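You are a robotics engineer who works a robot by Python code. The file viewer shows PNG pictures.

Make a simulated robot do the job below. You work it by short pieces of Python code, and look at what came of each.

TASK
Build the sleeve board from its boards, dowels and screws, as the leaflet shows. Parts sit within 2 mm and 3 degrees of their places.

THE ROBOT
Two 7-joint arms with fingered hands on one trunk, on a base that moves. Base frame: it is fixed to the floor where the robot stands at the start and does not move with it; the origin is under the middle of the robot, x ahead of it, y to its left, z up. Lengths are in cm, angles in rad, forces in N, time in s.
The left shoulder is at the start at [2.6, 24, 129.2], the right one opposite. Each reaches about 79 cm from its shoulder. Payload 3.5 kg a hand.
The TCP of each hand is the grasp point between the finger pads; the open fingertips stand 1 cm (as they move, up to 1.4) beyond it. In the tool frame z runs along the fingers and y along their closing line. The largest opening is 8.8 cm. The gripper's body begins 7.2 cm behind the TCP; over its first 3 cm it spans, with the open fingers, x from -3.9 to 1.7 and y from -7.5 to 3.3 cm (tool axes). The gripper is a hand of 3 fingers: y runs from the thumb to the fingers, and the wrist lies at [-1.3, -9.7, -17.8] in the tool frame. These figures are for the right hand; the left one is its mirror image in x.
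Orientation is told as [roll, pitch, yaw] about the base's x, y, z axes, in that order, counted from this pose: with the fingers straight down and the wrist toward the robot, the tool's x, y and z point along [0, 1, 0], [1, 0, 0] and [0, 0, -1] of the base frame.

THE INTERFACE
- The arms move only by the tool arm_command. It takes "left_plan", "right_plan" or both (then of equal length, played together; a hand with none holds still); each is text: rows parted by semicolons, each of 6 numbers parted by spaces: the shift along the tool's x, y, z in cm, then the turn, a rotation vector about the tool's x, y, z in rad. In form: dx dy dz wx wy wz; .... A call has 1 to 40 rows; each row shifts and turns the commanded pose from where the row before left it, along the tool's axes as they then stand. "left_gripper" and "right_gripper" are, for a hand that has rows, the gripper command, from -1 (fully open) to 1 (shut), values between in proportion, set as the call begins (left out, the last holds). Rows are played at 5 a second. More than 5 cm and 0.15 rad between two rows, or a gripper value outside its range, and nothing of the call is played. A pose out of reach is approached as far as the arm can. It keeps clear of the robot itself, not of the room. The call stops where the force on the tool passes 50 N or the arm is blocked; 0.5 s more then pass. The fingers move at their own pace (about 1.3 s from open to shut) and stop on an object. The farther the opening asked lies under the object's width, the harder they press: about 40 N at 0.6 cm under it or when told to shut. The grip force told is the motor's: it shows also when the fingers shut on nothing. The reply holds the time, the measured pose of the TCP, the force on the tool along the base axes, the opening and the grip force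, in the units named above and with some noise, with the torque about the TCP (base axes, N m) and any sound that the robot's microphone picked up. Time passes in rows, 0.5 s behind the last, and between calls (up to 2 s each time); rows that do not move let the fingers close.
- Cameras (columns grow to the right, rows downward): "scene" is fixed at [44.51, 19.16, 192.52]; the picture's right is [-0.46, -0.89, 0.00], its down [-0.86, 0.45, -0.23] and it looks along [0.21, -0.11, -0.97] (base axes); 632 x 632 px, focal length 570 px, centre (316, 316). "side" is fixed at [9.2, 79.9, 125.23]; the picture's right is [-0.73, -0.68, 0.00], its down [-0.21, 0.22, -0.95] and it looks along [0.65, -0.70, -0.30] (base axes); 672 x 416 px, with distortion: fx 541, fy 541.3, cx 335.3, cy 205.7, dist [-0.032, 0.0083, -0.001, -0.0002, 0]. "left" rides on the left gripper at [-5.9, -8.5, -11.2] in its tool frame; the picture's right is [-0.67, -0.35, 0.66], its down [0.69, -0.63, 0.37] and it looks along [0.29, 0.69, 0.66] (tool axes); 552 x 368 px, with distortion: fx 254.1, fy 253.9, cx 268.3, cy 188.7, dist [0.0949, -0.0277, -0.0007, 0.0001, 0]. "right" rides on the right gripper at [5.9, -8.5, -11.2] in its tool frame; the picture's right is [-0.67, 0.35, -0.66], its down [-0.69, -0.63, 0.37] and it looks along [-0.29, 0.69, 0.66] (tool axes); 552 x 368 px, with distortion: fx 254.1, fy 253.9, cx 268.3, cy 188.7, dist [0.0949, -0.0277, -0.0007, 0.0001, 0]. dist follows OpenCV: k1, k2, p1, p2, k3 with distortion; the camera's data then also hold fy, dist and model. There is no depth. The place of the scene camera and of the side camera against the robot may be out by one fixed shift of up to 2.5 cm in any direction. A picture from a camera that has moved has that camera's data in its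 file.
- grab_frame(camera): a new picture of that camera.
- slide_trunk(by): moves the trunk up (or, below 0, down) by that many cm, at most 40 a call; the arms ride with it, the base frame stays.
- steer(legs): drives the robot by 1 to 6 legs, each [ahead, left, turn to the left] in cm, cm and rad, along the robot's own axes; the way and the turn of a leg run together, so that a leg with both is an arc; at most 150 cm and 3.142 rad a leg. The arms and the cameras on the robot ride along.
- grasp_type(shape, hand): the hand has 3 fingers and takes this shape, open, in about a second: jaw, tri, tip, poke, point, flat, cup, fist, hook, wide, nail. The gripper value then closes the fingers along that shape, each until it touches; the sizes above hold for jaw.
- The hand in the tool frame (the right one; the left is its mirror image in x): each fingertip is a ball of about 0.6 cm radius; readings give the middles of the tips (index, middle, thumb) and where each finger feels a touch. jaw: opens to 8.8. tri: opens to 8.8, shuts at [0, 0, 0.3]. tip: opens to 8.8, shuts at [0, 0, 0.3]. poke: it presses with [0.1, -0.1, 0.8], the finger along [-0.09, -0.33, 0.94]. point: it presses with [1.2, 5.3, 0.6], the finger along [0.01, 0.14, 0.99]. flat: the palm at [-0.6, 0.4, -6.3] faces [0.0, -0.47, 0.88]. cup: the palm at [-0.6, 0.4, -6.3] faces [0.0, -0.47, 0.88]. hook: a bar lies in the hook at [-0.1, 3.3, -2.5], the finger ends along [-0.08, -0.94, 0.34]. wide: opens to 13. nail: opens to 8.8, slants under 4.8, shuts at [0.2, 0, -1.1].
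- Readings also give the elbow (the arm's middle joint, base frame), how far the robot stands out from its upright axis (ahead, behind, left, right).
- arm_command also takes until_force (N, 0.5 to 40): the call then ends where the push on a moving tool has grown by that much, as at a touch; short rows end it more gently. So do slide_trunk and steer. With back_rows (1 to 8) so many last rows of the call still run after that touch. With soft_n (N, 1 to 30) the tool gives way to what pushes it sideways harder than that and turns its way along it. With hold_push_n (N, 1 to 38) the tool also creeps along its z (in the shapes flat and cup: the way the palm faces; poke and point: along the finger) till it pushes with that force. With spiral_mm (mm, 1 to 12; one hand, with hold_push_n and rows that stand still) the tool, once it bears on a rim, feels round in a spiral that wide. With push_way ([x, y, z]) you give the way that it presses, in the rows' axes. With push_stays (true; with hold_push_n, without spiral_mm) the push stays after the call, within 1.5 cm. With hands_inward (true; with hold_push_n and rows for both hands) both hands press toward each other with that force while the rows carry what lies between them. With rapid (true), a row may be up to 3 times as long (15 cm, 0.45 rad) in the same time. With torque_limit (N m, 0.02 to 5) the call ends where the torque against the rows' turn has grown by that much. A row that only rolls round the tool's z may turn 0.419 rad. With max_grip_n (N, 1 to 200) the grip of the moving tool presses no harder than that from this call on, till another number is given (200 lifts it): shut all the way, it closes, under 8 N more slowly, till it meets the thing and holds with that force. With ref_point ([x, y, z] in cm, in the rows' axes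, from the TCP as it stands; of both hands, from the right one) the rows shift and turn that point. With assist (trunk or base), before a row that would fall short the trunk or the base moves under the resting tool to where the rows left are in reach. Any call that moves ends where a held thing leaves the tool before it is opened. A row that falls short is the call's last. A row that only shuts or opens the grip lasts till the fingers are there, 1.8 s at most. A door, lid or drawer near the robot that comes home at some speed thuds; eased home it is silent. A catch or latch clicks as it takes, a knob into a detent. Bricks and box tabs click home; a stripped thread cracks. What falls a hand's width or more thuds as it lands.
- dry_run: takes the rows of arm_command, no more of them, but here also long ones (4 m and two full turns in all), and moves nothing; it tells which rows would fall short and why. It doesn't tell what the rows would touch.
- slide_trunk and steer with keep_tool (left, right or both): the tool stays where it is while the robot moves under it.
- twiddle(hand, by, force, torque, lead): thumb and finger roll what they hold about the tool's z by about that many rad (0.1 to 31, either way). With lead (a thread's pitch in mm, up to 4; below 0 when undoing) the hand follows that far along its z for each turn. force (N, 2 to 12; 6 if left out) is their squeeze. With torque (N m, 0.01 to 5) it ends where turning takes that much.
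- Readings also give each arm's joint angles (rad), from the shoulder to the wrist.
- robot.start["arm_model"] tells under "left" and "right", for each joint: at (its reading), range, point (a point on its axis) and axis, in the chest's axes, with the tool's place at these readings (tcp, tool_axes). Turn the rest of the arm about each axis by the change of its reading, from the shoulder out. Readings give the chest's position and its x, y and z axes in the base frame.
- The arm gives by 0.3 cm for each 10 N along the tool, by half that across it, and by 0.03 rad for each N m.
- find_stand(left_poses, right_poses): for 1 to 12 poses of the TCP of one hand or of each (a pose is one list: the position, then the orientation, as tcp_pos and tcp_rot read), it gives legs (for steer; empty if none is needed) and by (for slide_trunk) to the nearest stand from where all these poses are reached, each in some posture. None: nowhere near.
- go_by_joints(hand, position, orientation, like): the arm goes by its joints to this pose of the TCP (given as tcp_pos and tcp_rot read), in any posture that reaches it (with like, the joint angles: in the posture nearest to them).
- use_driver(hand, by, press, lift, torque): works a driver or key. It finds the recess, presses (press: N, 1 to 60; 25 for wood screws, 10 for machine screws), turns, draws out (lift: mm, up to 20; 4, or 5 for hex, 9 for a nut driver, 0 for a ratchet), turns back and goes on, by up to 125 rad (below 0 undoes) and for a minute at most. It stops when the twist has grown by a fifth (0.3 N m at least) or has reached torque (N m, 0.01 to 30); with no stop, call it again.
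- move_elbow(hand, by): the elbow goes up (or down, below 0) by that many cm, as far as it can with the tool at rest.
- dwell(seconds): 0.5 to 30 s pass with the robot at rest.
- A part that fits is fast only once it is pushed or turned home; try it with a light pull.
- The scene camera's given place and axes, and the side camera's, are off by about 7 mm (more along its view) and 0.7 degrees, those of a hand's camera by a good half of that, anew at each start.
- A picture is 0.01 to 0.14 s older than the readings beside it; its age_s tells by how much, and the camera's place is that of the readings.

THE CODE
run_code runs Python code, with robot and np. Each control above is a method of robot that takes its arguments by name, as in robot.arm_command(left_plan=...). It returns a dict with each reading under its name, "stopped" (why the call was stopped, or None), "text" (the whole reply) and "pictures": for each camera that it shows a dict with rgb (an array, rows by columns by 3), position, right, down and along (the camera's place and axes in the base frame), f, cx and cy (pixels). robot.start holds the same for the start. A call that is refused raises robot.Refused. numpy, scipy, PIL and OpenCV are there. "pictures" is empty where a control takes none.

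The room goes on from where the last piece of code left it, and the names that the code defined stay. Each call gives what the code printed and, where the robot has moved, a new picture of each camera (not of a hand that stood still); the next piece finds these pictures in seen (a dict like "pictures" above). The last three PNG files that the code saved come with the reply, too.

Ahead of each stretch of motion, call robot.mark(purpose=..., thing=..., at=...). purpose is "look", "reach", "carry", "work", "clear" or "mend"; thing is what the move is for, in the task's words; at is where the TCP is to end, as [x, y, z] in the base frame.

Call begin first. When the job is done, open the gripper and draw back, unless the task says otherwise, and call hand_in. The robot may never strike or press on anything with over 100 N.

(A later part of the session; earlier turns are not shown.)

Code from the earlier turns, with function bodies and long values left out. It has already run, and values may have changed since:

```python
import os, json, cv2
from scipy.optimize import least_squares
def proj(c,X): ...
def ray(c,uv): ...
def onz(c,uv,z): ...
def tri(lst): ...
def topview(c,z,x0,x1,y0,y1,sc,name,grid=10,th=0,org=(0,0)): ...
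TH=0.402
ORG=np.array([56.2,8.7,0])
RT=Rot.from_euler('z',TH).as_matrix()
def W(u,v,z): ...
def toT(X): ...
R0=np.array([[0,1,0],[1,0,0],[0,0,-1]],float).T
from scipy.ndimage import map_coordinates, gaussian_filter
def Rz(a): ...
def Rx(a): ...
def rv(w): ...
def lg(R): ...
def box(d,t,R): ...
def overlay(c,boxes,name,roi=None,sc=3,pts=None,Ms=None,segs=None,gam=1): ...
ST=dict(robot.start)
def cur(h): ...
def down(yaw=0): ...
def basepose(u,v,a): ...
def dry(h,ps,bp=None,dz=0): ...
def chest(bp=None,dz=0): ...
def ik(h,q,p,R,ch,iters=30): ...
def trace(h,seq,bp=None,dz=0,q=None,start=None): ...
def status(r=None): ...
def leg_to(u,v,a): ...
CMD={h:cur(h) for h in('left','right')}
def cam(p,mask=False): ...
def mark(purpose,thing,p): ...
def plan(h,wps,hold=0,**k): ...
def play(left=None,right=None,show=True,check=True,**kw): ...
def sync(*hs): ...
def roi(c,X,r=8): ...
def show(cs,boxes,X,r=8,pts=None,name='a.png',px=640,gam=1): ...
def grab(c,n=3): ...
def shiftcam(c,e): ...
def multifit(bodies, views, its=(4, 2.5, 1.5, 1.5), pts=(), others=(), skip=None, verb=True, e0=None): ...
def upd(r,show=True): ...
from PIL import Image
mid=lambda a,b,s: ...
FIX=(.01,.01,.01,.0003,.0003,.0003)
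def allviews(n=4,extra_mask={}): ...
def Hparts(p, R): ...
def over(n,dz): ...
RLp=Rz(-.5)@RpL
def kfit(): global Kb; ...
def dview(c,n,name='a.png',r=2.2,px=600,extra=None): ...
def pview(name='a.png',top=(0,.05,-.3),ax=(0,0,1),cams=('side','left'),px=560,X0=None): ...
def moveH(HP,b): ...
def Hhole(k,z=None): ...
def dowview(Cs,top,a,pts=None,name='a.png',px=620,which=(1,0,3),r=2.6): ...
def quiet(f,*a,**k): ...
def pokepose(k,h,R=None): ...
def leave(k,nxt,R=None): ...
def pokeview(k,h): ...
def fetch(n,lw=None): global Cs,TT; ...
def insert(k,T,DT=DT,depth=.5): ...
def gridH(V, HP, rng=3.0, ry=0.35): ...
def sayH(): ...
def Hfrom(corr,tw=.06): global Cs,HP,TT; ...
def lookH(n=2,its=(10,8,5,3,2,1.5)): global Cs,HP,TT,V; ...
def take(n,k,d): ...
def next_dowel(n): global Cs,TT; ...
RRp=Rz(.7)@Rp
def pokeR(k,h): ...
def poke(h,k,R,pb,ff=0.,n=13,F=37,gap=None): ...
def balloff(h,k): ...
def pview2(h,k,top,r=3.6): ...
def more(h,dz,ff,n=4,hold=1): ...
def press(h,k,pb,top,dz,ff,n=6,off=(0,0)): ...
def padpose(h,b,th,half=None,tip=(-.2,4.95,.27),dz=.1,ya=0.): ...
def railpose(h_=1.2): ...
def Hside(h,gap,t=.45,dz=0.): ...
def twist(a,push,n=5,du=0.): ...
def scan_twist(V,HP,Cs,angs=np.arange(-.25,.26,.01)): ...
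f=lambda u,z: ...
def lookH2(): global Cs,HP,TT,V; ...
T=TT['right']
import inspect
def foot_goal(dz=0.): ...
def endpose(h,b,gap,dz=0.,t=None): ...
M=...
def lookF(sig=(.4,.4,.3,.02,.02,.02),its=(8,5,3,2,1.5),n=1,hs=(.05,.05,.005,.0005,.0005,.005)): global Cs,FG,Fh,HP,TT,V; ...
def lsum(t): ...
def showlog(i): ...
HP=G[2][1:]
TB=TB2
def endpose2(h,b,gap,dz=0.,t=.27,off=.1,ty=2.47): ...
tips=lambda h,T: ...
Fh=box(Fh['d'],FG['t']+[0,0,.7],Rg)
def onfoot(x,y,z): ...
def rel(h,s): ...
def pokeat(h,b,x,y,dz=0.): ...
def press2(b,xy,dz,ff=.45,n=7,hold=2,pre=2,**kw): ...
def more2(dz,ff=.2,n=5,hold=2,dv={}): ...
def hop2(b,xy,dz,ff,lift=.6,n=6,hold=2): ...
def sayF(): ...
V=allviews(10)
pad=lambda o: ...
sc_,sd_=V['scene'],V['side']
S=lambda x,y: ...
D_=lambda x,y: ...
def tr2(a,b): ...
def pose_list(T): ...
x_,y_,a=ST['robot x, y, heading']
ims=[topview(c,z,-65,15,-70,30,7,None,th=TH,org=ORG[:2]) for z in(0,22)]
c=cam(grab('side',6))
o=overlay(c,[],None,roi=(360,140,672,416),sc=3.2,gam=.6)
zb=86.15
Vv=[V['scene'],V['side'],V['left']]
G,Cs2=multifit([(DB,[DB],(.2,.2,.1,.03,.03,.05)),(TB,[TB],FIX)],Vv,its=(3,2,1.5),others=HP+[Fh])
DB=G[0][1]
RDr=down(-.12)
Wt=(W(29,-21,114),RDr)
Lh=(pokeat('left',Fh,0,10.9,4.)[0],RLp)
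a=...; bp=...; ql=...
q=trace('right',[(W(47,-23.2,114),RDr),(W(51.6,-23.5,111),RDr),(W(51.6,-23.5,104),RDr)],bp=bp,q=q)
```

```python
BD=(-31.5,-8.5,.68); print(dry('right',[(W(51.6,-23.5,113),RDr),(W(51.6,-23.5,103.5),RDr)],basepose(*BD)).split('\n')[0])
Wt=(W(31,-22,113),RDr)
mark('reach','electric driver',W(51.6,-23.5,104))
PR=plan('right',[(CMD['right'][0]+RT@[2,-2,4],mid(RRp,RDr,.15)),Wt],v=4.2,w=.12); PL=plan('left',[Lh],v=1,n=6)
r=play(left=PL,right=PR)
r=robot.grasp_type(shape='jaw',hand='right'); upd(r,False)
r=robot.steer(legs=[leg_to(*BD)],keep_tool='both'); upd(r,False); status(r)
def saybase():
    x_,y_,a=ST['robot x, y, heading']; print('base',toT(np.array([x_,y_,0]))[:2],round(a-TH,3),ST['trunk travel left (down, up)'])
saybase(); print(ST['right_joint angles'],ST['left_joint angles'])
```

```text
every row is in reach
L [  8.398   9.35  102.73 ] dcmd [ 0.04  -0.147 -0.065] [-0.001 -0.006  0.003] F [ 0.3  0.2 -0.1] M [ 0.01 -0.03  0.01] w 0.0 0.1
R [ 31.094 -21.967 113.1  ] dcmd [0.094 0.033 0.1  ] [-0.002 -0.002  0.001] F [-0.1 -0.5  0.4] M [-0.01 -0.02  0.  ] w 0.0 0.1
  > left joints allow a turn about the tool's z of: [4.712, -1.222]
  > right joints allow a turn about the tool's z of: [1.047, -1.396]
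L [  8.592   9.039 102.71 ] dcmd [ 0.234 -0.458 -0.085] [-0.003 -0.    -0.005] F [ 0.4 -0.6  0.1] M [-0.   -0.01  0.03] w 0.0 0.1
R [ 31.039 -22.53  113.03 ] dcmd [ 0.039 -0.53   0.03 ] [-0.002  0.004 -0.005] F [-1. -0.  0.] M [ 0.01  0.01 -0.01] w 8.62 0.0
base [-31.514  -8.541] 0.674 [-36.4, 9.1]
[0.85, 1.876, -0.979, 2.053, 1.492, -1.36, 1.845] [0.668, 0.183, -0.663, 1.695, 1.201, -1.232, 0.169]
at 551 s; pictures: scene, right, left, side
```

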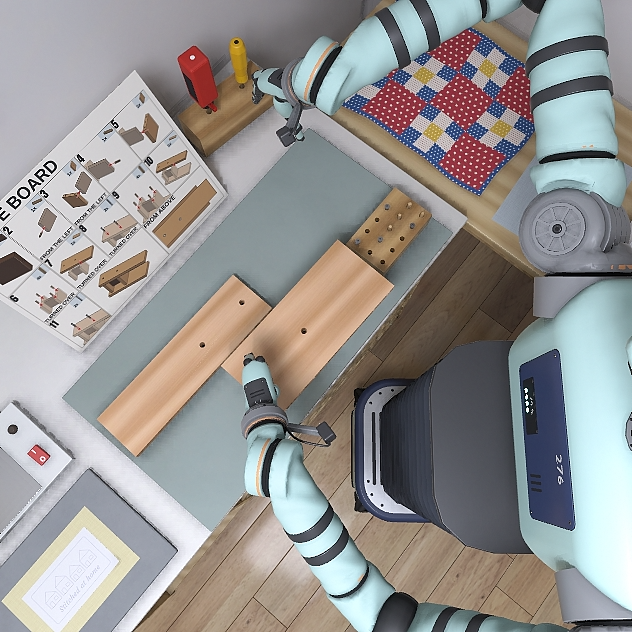

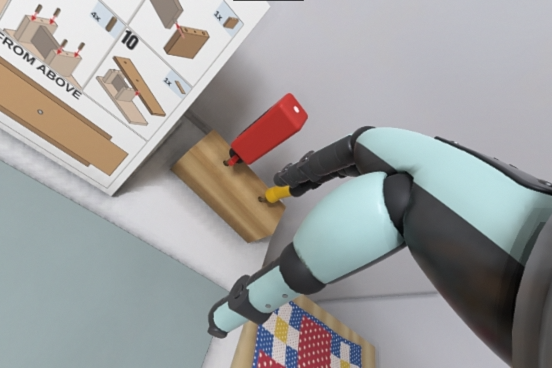

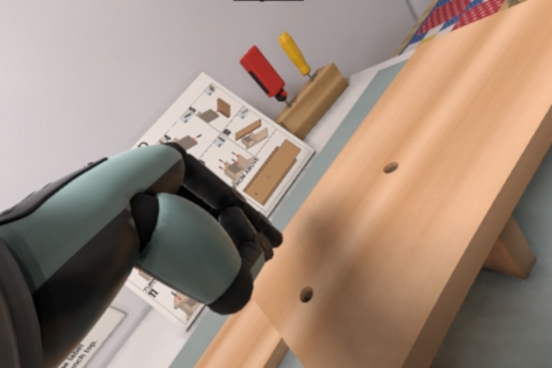

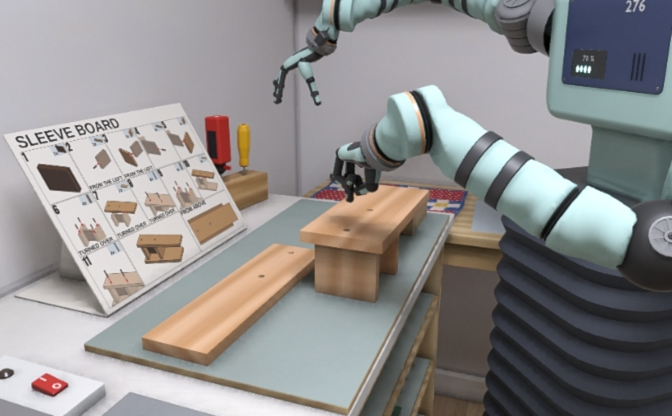

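```python
sync(); CMD['right']=(CMD['right'][0],CMD['right'][1])
PR=plan('right',[(W(47,-23.4,112.5),RDr),(W(51.6,-23.6,111.),RDr)],v=3.5,blend=3)
r=play(right=PR,right_gripper=1-2*6.5/8.8)
V=allviews(6)
ims=[]
for cn in('scene','side','right'):
    c=V[cn]; q=roi(c,W(51.5,-23.5,102),12); o=overlay(c,[],None,roi=q,sc=620/max(q[2]-q[0],1)); z=np.zeros((628,628,3),np.uint8); o=o[:628,:628]; z[:o.shape[0],:o.shape[1]]=o; ims.append(z)
Image.fromarray(np.concatenate(ims,1)).save('d1.png')
```

```text
L [  8.582   9.043 102.71 ] dcmd [-0.009  0.004  0.   ] [-0.001  0.     0.001] F [-0.2 -0.2 -0.4] M [-0.01 -0.02  0.  ] w 0.0 0.0
R [ 51.429 -23.441 111.13 ] dcmd [-0.171  0.159  0.13 ] [-0.001 -0.002  0.004] F [ 0.2 -0.1  0.9] M [-0.01  0.02  0.  ] w 6.55 0.0
  > right joints allow a turn about the tool's z of: [0.698, -0.698]
at 554 s; pictures: scene, right, side, d1.png
```

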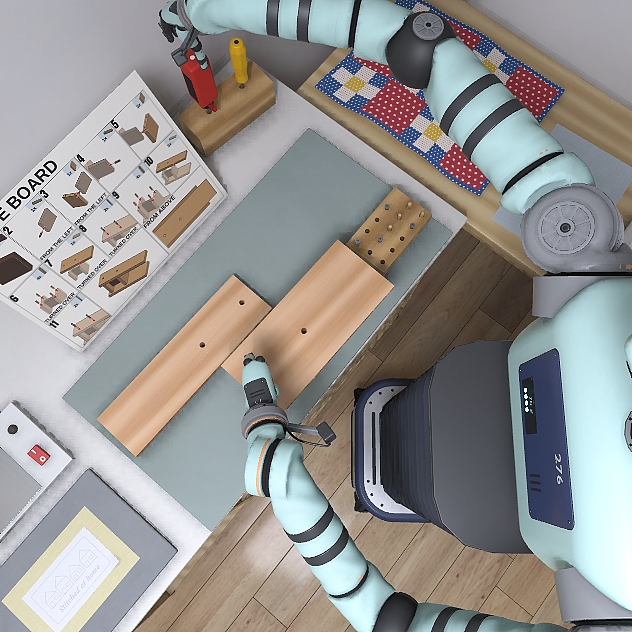

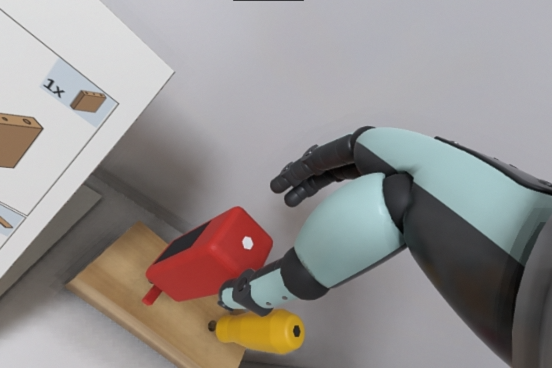

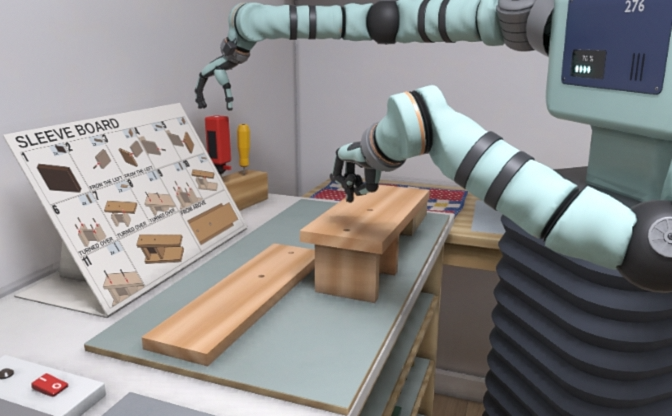

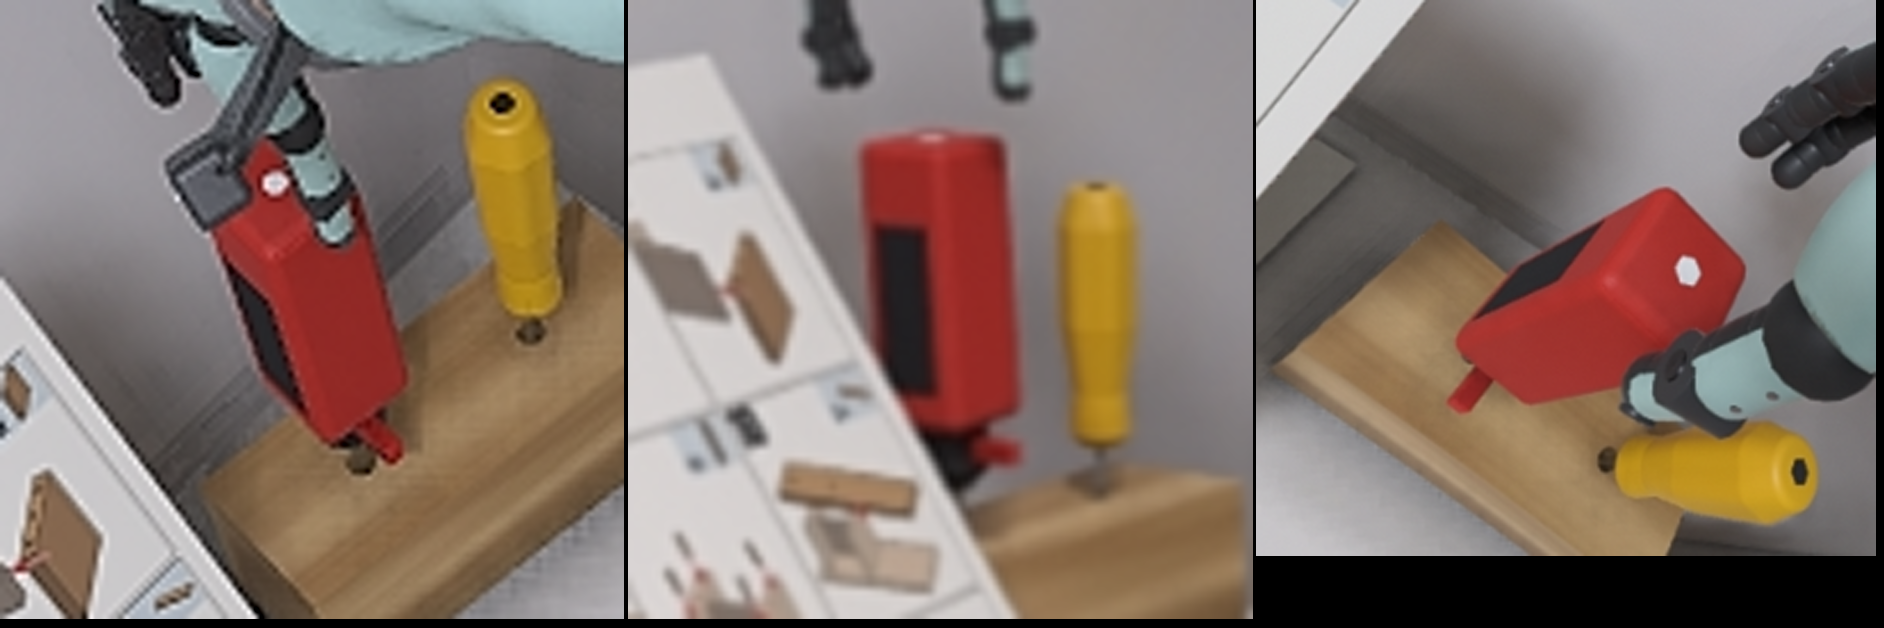

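```python
def redpts(c,X,r=9,dark=True):
    x0,y0,x1,y1=[int(t) for t in roi(c,X,r)]; x0=max(x0,0);y0=max(y0,0); im=c['rgb'][y0:y1,x0:x1].astype(np.float32); S_=4
    im=cv2.resize(im,None,fx=S_,fy=S_,interpolation=cv2.INTER_CUBIC); im=gaussian_filter(im,(1.5,1.5,0))
    g=(im[...,1]+im[...,2])/2; red=(im[...,0]-g)/(im[...,0]+g+20); m=((red>.3)&(im[...,1]-im[...,2]<25)).astype(np.uint8)
    n,lab,st,_=cv2.connectedComponentsWithStats(m); k=1+np.argmax(st[1:,4]); m=(lab==k).astype(np.uint8)
    cn=max(cv2.findContours(m,cv2.RETR_EXTERNAL,cv2.CHAIN_APPROX_NONE)[0],key=len)[:,0].astype(float); out=[]
    sm=gaussian_filter(m.astype(float),4); gy,gx=np.gradient(sm); s=np.arange(-9,10.)
    for p in cn[::6]:
        nr=-np.array([gx[int(p[1]),int(p[0])],gy[int(p[1]),int(p[0])]]); 
        if np.linalg.norm(nr)<1e-6: continue
        nr/=np.linalg.norm(nr); Q=p+s[:,None]*nr
        if Q.min()<0 or Q[:,0].max()>im.shape[1]-1 or Q[:,1].max()>im.shape[0]-1: continue
        pr=np.stack([map_coordinates(im[...,k],[Q[:,1],Q[:,0]],order=1) for k in range(3)],1); a,b=pr[0],pr[-1]
        if b.mean()<60 or b[1]>b[0]+8: continue      # black pad or finger behind the outline
        t=np.clip((pr-b)@(a-b)/((a-b)@(a-b)),0,1); e=t.sum()-9.5
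        out.append((p+e*nr+.5)/S_+[x0,y0])
    return np.array(out)
def rdist(c,uv,b,rad):
    D=ray(c,uv)@b['R']; o=b['R'].T@(c['t']-b['t']); hh=b['d']/2-rad; s=(-D@o)[:,None]+np.zeros((1,1))
    for w in(8,1.2,.2):
        ss=s+np.linspace(-w,w,17)[None]; P_=o+ss[...,None]*D[:,None]; q=np.abs(P_)-hh
        d=np.linalg.norm(np.maximum(q,0),axis=2)+np.minimum(q.max(2),0); j=d.argmin(1); s=ss[np.arange(len(j)),j][:,None]
    return d.min(1)-rad,s[:,0]
def fitdriver(views,b,rad,dims=False,sig=(.5,.05),dots=(),verb=True,extra=None):
    UV=[redpts(c,b['t']) for c in views]; nv=len(views)
    sg=np.r_[[sig[0]]*3,[sig[1]]*3,[.3 if dims else 1e-5]*4,np.concatenate([[c.get('sig',(.04,.0005))[0]]*3+[c.get('sig',(.04,.0005))[1]]*3 for c in views])]
    def unp(x):
        y=x*sg; return box(b['d']+y[6:9],b['t']+RT@y[:3],rv(RT@y[3:6])@b['R']),rad+y[9],[shiftcam(c,e) for c,e in zip(views,y[10:].reshape(-1,6))]
    x=np.zeros(len(sg))
    for sc in(2,.8,.4):
        def res(x):
            g,r_,Cs_=unp(x); o=[]
            for c,uv in zip(Cs_,UV):
                d,s=rdist(c,uv,g,r_); e=d/s*c['f']/sc if 'f' in c else d/s*c['K'][0,0]/sc; o.append(.6*np.sign(e)*np.sqrt(np.log1p(e*e)))
            for i,uv in dots: o.append((proj(Cs_[i],g['t']+g['R']@[0,0,g['d'][2]/2+.02])[0]-uv)/.15)
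            if extra: o.append(extra(g,Cs_))
            return np.concatenate(o+[x])
        x=least_squares(res,x,max_nfev=20,diff_step=None).x
    g,r_,Cs_=unp(x)
    if verb:
        print('driver',toT(g['t']),lg(RT.T@g['R']),g['d'],round(r_,2))
        for c,uv,e in zip(Cs_,UV,(x*sg)[10:].reshape(-1,6)): d,s=rdist(c,uv,g,r_); print('  ',len(uv),'med %.3f'%np.median(np.abs(d)),e)
    return g,r_,Cs_,UV
print(V['right'].keys(),V['right'].get('sig'))
def whitedot(c,uv,r=4):
    x,y=int(uv[0]),int(uv[1]); im=c['rgb'][y-r:y+r+1,x-r:x+r+1].astype(float); w=np.clip(im[...,2]-np.percentile(im[...,2],30)-15,0,None); Y_,X_=np.mgrid[y-r:y+r+1,x-r:x+r+1]+.5
    return np.array([(w*X_).sum(),(w*Y_).sum()])/w.sum()
dt=[(0,whitedot(sc_,(192,57),4)),(2,whitedot(V['right'],(248,243),10))]; print(dt)
DB,DRAD,Cs2,UV=fitdriver([sc_,sd_,V['right'],Vv[2]],box([3.9,3.8,10.5],W(51.55,-23.5,103.25),RT@Rz(-.12)),.5,dims=True,dots=dt)
M=Cs2[2]['R']@V['right']['R'].T; T=cur('right'); TTr=(Cs2[2]['t']+M@(T[0]-V['right']['t']),M@T[1]); print(toT(TTr[0]),(TTr[0]-CMD['right'][0])@RT)
show(Cs2,[DB],DB['t'],r=9,name='d1.png',px=460)
```

```text
dict_keys(['R', 't', 'fx', 'fy', 'cx', 'cy', 'k', 'rgb', 'sig', 'mask']) (0.15, 0.004)
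[(0, array([192.407,  57.505])), (2, array([247.65, 242.98]))]
Traceback (most recent call last):
  File "code277", line 49, in <module>
    DB,DRAD,Cs2,UV=fitdriver([sc_,sd_,V['right'],Vv[2]],box([3.9,3.8,10.5],W(51.55,-23.5,103.25),RT@Rz(-.12)),.5,dims=True,dots=dt)
                   ~~~~~~~~~^^^^^^^^^^^^^^^^^^^^^^^^^^^^^^^^^^^^^^^^^^^^^^^^^^^^^^^^^^^^^^^^^^^^^^^^^^^^^^^^^^^^^^^^^^^^^^^^^^^^^^^
  File "code277", line 38, in fitdriver
    x=least_squares(res,x,max_nfev=20,diff_step=None).x
      ~~~~~~~~~~~~~^^^^^^^^^^^^^^^^^^^^^^^^^^^^^^^^^^
  File "code277", line 34, in res
    d,s=rdist(c,uv,g,r_); e=d/s*c['f']/sc if 'f' in c else d/s*c['K'][0,0]/sc; o.append(.6*np.sign(e)*np.sqrt(np.log1p(e*e)))
                                                               ~^^^^^
KeyError: 'K'
at 554 s; pictures: none, as the robot has not moved
```

```python
exec(inspect.getsource(fitdriver).replace("c['f']/sc if 'f' in c else d/s*c['K'][0,0]/sc","c['fx']/sc")) if False else None
def fitdriver(views,b,rad,dims=False,sig=(.5,.05),dots=(),verb=True,extra=None):
    UV=[redpts(c,b['t']) for c in views]; nv=len(views)
    sg=np.r_[[sig[0]]*3,[sig[1]]*3,[.3 if dims else 1e-5]*4,np.concatenate([[c.get('sig',(.04,.0005))[0]]*3+[c.get('sig',(.04,.0005))[1]]*3 for c in views])]
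    def unp(x):
        y=x*sg; return box(b['d']+y[6:9],b['t']+RT@y[:3],rv(RT@y[3:6])@b['R']),rad+y[9],[shiftcam(c,e) for c,e in zip(views,y[10:].reshape(-1,6))]
    x=np.zeros(len(sg))
    for sc in(2,.8,.4):
        def res(x):
            g,r_,Cs_=unp(x); o=[]
            for c,uv in zip(Cs_,UV):
                d,s=rdist(c,uv,g,r_); e=d*c['fx']/np.linalg.norm(g['t']-c['t'])/sc; o.append(.6*np.sign(e)*np.sqrt(np.log1p(e*e)))
            for i,uv in dots: o.append((proj(Cs_[i],g['t']+g['R']@[0,0,g['d'][2]/2+.02])[0]-uv)/.15)
            if extra: o.append(extra(g,Cs_))
            return np.concatenate(o+[x])
        jac=lambda x:(np.stack([res(x+.004*e) for e in np.eye(len(x))],1)-res(x)[:,None])/.004
        x=least_squares(res,x,jac=jac,max_nfev=15).x
    g,r_,Cs_=unp(x)
    if verb:
        print('driver',toT(g['t']),lg(RT.T@g['R']),g['d'],round(r_,2))
        for c,uv,e in zip(Cs_,UV,(x*sg)[10:].reshape(-1,6)): d,s=rdist(c,uv,g,r_); print('  ',len(uv),'med %.3f'%np.median(np.abs(d)),e)
    return g,r_,Cs_,UV
DB,DRAD,Cs2,UV=fitdriver([sc_,sd_,V['right'],Vv[2]],box([3.9,3.8,10.5],W(51.55,-23.5,103.25),RT@Rz(-.12)),.5,dims=True,dots=dt)
M=Cs2[2]['R']@V['right']['R'].T; T=cur('right'); TTr=(Cs2[2]['t']+M@(T[0]-V['right']['t']),M@T[1]); print(toT(TTr[0]),(TTr[0]-CMD['right'][0])@RT)
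show(Cs2,[DB],DB['t'],r=9,name='d1.png',px=460)
```

```text
driver [ 51.614 -23.628 103.027] [ 0.009  0.008 -0.149] [ 4.114  4.103 10.767] 0.58
   84 med 0.020 [-0.004 -0.005 -0.002 -0.     0.    -0.   ]
   70 med 0.026 [ 0.    -0.002  0.016 -0.    -0.    -0.   ]
   148 med 0.009 [ 0.101  0.136 -0.16   0.002  0.001  0.001]
   67 med 0.019 [-0.017  0.024  0.016  0.    -0.001  0.001]
[ 51.523 -23.275 110.946] [-0.077  0.325 -0.054]
at 554 s; pictures: d1.png
```

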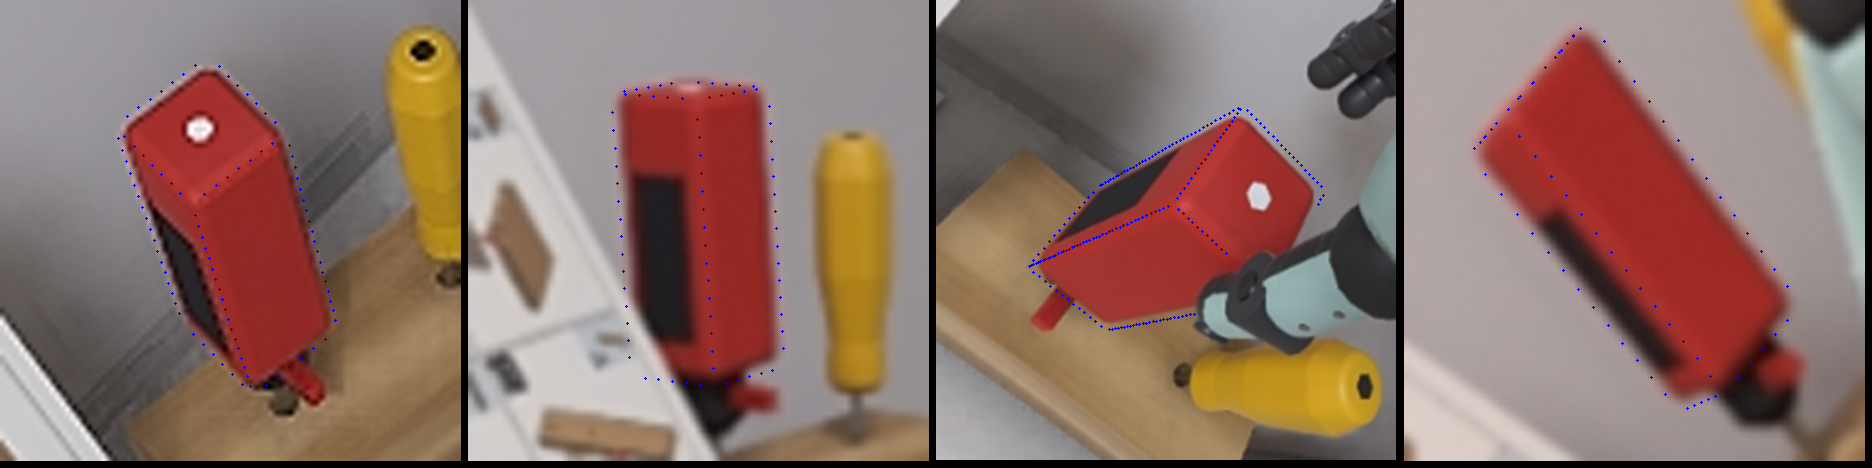

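```python
DB0=dict(DB); CMD['right']=(CMD['right'][0]+.9*(TTr[0]-CMD['right'][0]),rv(.7*lg(TTr[1]@CMD['right'][1].T))@CMD['right'][1])
Rg_=DB['R']@R0; Tg=(DB['t']+DB['R'][:,2]*(DB['d'][2]/2-4.6)-Rg_@[-.1,-.05,0],Rg_); print(toT(Tg[0]))
mark('reach','electric driver',Tg[0])
r=play(right=plan('right',[(Tg[0]+DB['R'][:,2]*5,Rg_),Tg],v=2,blend=1.5,hold=1),until_force=None) if False else play(right=plan('right',[(Tg[0]+DB['R'][:,2]*5,Rg_),Tg],v=1.8,blend=1.5,hold=1))
if not r.get('stopped') and np.linalg.norm(ST['right_contact_force'])<4:
    r=play(right=[CMD['right']]*3,check=False,right_gripper=1,max_grip_n=200)
print(ST['right_fingertips'])
V=allviews(4)
ims=[]
for cn in('scene','side','right'):
    c=V[cn]; q=roi(c,W(51.5,-23.5,104),12); o=overlay(c,[],None,roi=q,sc=620/max(q[2]-q[0],1)); z=np.zeros((628,628,3),np.uint8); o=o[:628,:628]; z[:o.shape[0],:o.shape[1]]=o; ims.append(z)
Image.fromarray(np.concatenate(ims,1)).save('d1.png')
```

```text
[ 51.684 -23.544 103.811]
L [  8.588   9.03  102.7  ] dcmd [-0.004 -0.009 -0.01 ] [-0.001  0.     0.001] F [-0.4  0.9  0.3] M [-0.02 -0.01 -0.02] w 0.0 0.1
R [ 51.642 -23.705 104.01 ] dcmd [-0.042 -0.161  0.199] [ 0.    -0.001 -0.006] F [ 0.3  0.2 -0.2] M [-0.01  0.02 -0.03] w 6.55 0.0
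  > right joints allow a turn about the tool's z of: [0.524, -0.698]
L [  8.582   9.043 102.7  ] dcmd [-0.009  0.004 -0.01 ] [-0.001  0.     0.001] F [-0.  -0.1 -0.6] M [ 0.03 -0.03 -0.01] w 0.0 0.0
R [ 51.622 -23.675 104.03 ] dcmd [-0.062 -0.131  0.219] [ 0.    -0.001 -0.004] F [-1.1  0.2 -0.2] M [ 0.06 -0.02  0.01] w 2.55 40.1
  > right_touch: [[0.43, 1.9, 0.31], [-0.91, 1.82, 0.29], [-0.01, -2.33, 0.39]]
  > right joints allow a turn about the tool's z of: [0.524, -0.698]
[[0.46, 2.25, 0.28], [-0.91, 2.16, 0.29], [0.14, -2.6, 0.28]]
at 558 s; pictures: scene, right, side, d1.png
```

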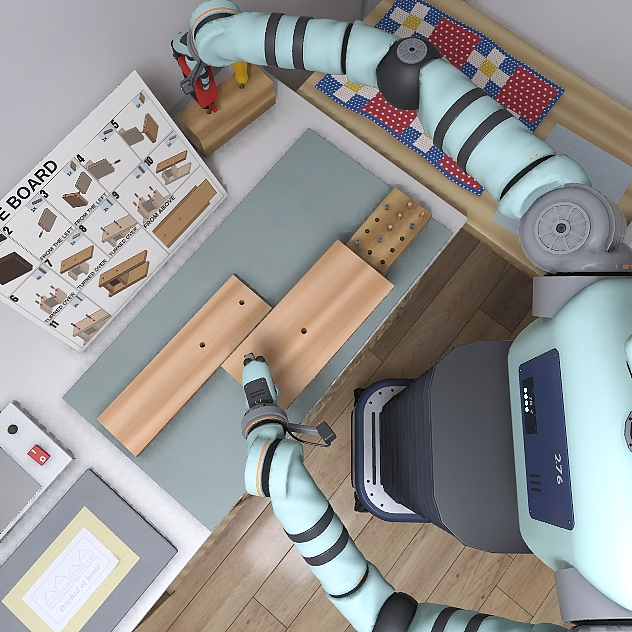

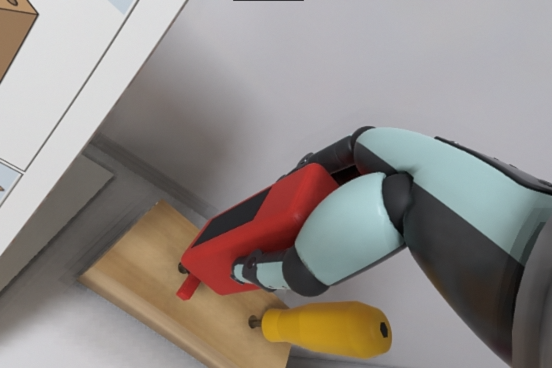

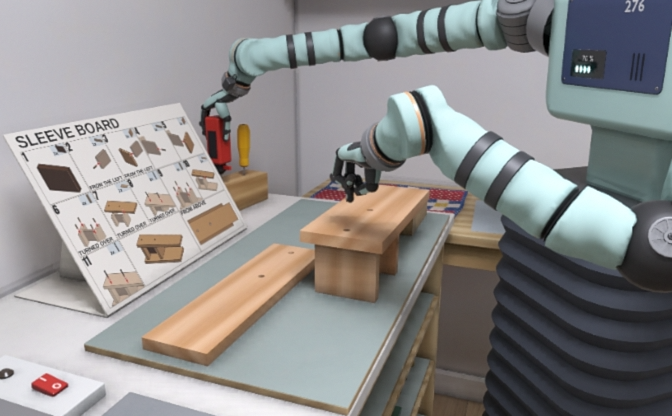

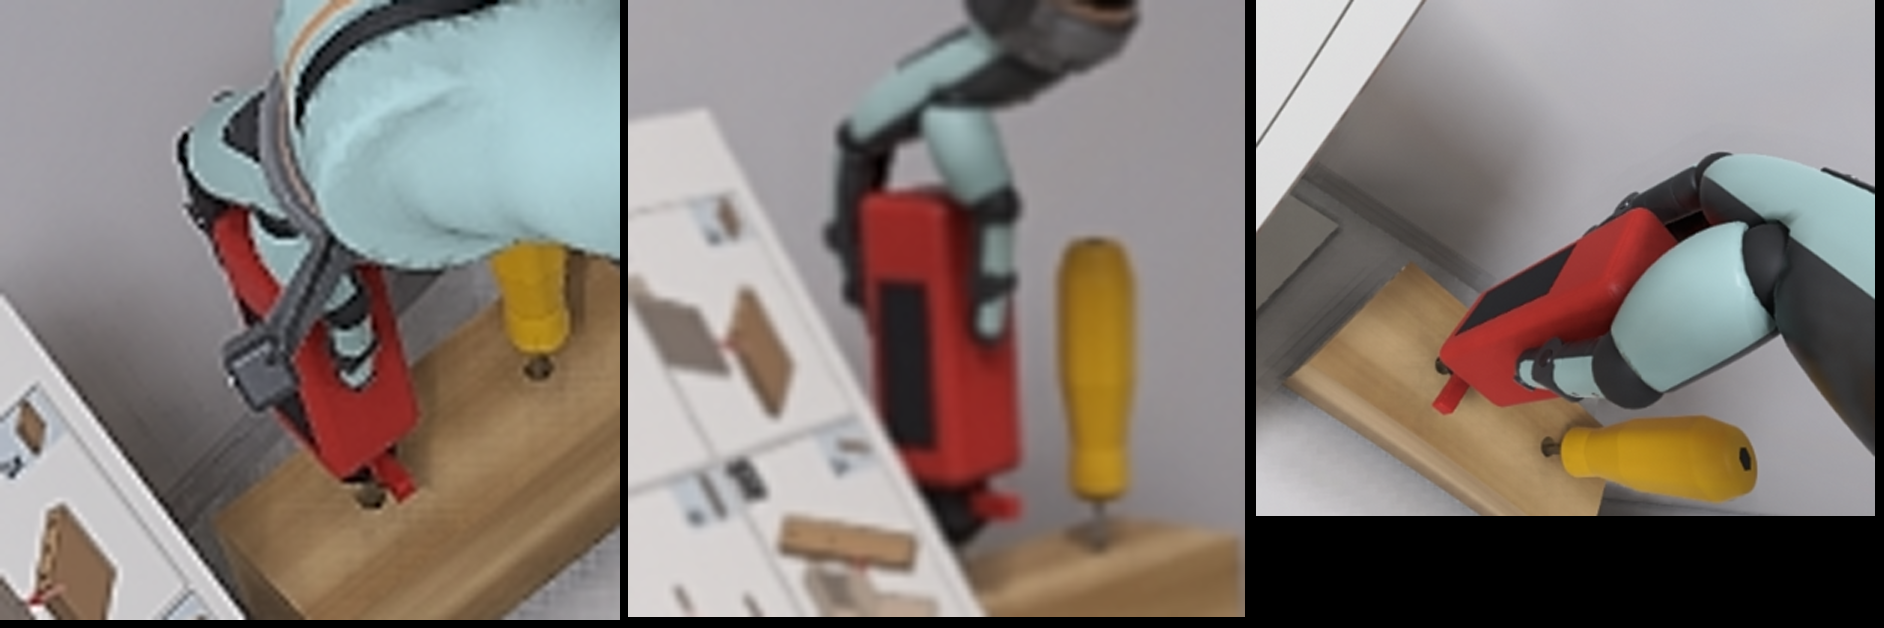

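```python
Tg0=CMD['right']; Mg0=cur('right')
mark('carry','electric driver',W(30,-22,116))
ax=DB['R'][:,2]
PR=plan('right',[(Tg0[0]+ax*9.5,Tg0[1]),(W(44,-23,116),Tg0[1]),(W(29,-22,116),down(-.1))],v=3,blend=1.6)
print([np.round(toT(p),1) for p,_ in PR][:8])
r=play(right=PR)
V=allviews(4)
ims=[]
for cn in('scene','side','right','left'):
    c=V[cn]; q=roi(c,W(29,-22,109),13); o=overlay(c,[],None,roi=q,sc=470/max(q[2]-q[0],1)); z=np.zeros((478,478,3),np.uint8); o=o[:478,:478]; z[:o.shape[0],:o.shape[1]]=o; ims.append(z)
Image.fromarray(np.concatenate(ims,1)).save('d1.png')
```

```text
[array([ 51.7, -23.5, 104.4]), array([ 51.7, -23.6, 106.1]), array([ 51.7, -23.6, 108.7]), array([ 51.7, -23.6, 111.5]), array([ 50.4, -23.5, 113.8]), array([ 47.7, -23.3, 114.7]), array([ 45.1, -23.1, 115.6]), array([ 42.3, -22.9, 116. ])]
L [  8.628   9.023 102.7  ] dcmd [ 0.037 -0.016 -0.01 ] [-0.001  0.     0.001] F [ 0.5 -0.1  0.5] M [ 0.04 -0.02 -0.01] w 0.0 0.0
R [ 28.937 -22.158 116.19 ] dcmd [-0.063 -0.158  0.19 ] [ 0.001 -0.    -0.001] F [ 0.4 -0.2 -3.2] M [0.02 0.03 0.02] w 2.53 40.0
  > right_touch: [[0.4, 1.92, 0.23], [-1.06, 1.89, 0.34], [-0.2, -2.31, 0.2]]
  > right joints allow a turn about the tool's z of: [0.698, -1.745]
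at 561 s; pictures: scene, right, side, d1.png
```

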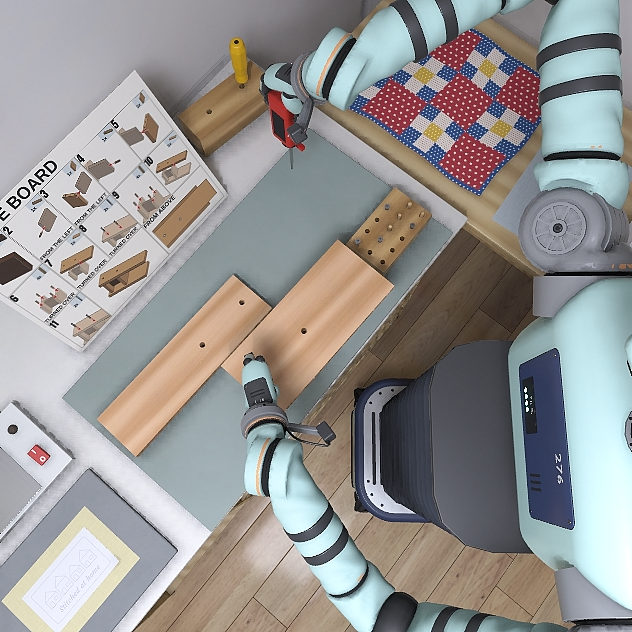

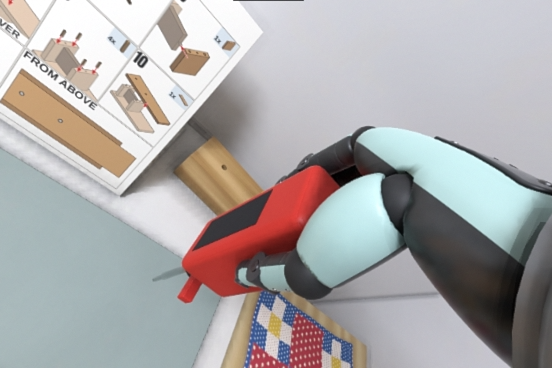

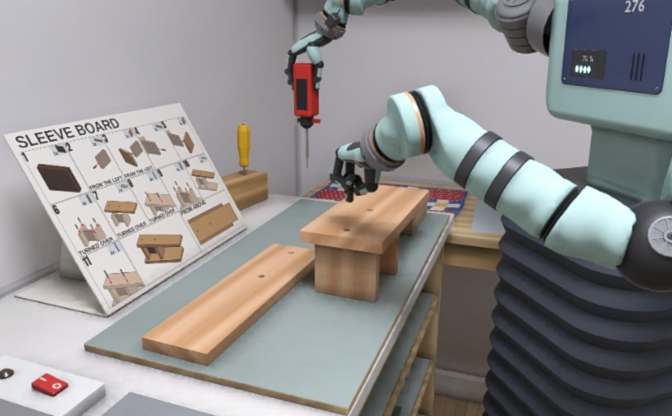

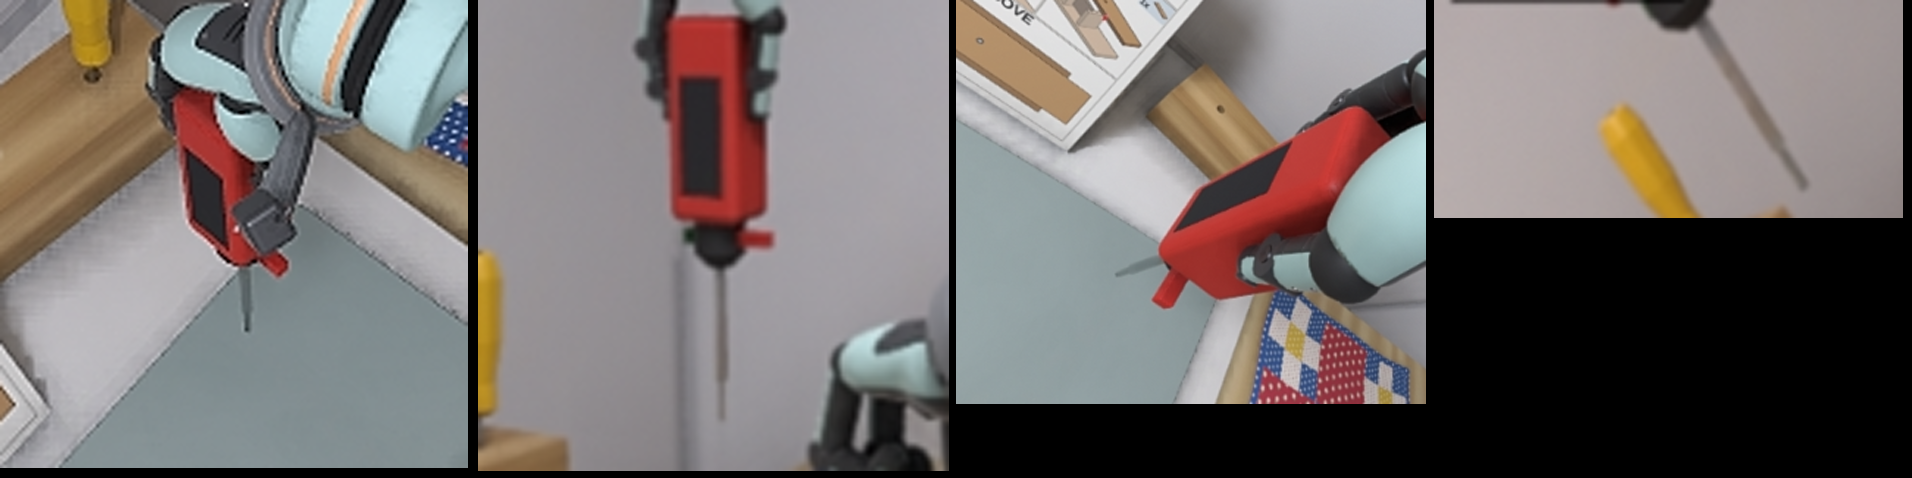

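```python
def zoomtiles(items,r=10,sc=24,name='d1.png'):
    ims=[]
    for c,uv,pts in items:
        q=(int(uv[0]-r),int(uv[1]-r),int(uv[0]-r)+2*r,int(uv[1]-r)+2*r); o=overlay(c,[],None,roi=q,sc=sc,pts=pts); z=np.zeros((2*r*sc+6,2*r*sc+6,3),np.uint8); z[:o.shape[0],:o.shape[1]]=o; ims.append(z); print(q[:2],end=' ')
    Image.fromarray(np.concatenate(ims,1)).save(name)
T=cur('right')
Dg=box(DB['d'],T[0]+T[1]@Mg0[1].T@(DB['t']-Mg0[0]),T[1]@Mg0[1].T@DB['R'])
Dh,_,Cs2,UV=fitdriver([V['scene'],V['side'],V['right']],Dg,DRAD,sig=(.3,.03))
M=Cs2[2]['R']@V['right']['R'].T; TTr=(Cs2[2]['t']+M@(T[0]-V['right']['t']),M@T[1]); print(toT(TTr[0]),(TTr[0]-CMD['right'][0])@RT)
print('in tool',TTr[1].T@(Dh['t']-TTr[0]),lg(TTr[1].T@Dh['R']@R0))
tip=tri([(V['scene'],(292.3,168.5)),(V['side'],(307,171.5))]); print(toT(tip),Dh['R'].T@(tip-Dh['t']),TTr[1].T@(tip-TTr[0]))
zoomtiles([(c,proj(c,tip)[0],tip) for c in Cs2+[V['left']]],r=10,sc=22)
```

```text
driver [ 28.817 -22.362 115.211] [-0.004 -0.004 -0.084] [ 4.114  4.103 10.767] 0.58
   55 med 0.290 [-0.004 -0.003 -0.001 -0.     0.    -0.   ]
   74 med 0.090 [ 0.003  0.003  0.006 -0.    -0.     0.   ]
   181 med 0.073 [ 0.127  0.125 -0.067  0.001  0.001  0.001]
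[ 29.064 -22.018 116.113] [ 0.064 -0.018  0.113]
in tool [-0.368 -0.211  0.902] [-0.005 -0.006 -0.016]
[ 29.064 -22.525  97.786] [  0.189  -0.068 -17.427] [-0.532  0.065 18.327]
(282, 158) (296, 161) (145, 269) (333, 50)
at 561 s; pictures: d1.png
```

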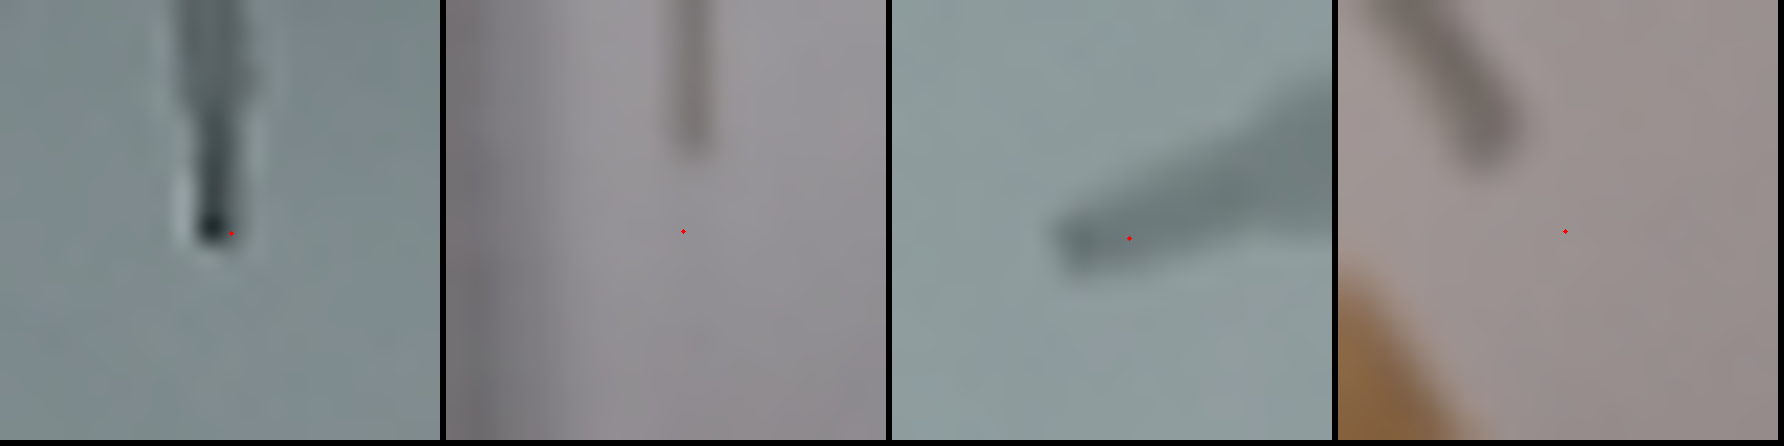

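```python
tp={'scene':(291.6,168.7),'side':(307.2,168.3),'right':(153.0,280.3),'left':(340.5,57.2)}
tip=tri([(V[k],tp[k]) for k in('scene','side')]); print(toT(tip),[np.round(proj(V[k],tip)[0]-tp[k],2) for k in tp])
print(Dh['R'].T@(tip-Dh['t']),T[1].T@(tip-T[0]))
ims=[]
for c,uv in zip(Cs2,UV):
    q=roi(c,Dh['t'],9); q=(max(0,int(q[0])),max(0,int(q[1])),int(q[2]),int(q[3])); s_=600/(q[2]-q[0]); o=overlay(c,[Dh],None,roi=q,sc=s_)
    d,_=rdist(c,uv,Dh,DRAD)
    for p,e in zip(uv,d): cv2.circle(o,(int((p[0]-q[0])*s_),int((p[1]-q[1])*s_)),2,(0,255,0) if abs(e)<.06 else ((255,255,0) if e>0 else (0,255,255)),-1)
    z=np.zeros((608,608,3),np.uint8); o=o[:608,:608]; z[:o.shape[0],:o.shape[1]]=o; ims.append(z)
Image.fromarray(np.concatenate(ims,1)).save('d1.png')
```

```text
[ 28.828 -22.1    98.614] [array([0.3 , 0.12]), array([-0.26, -0.06]), array([-0.03, -3.2 ]), array([-0.31,  0.35])]
[ -0.079   0.333 -16.596] [ 0.03  -0.114 17.576]
at 561 s; pictures: d1.png
```

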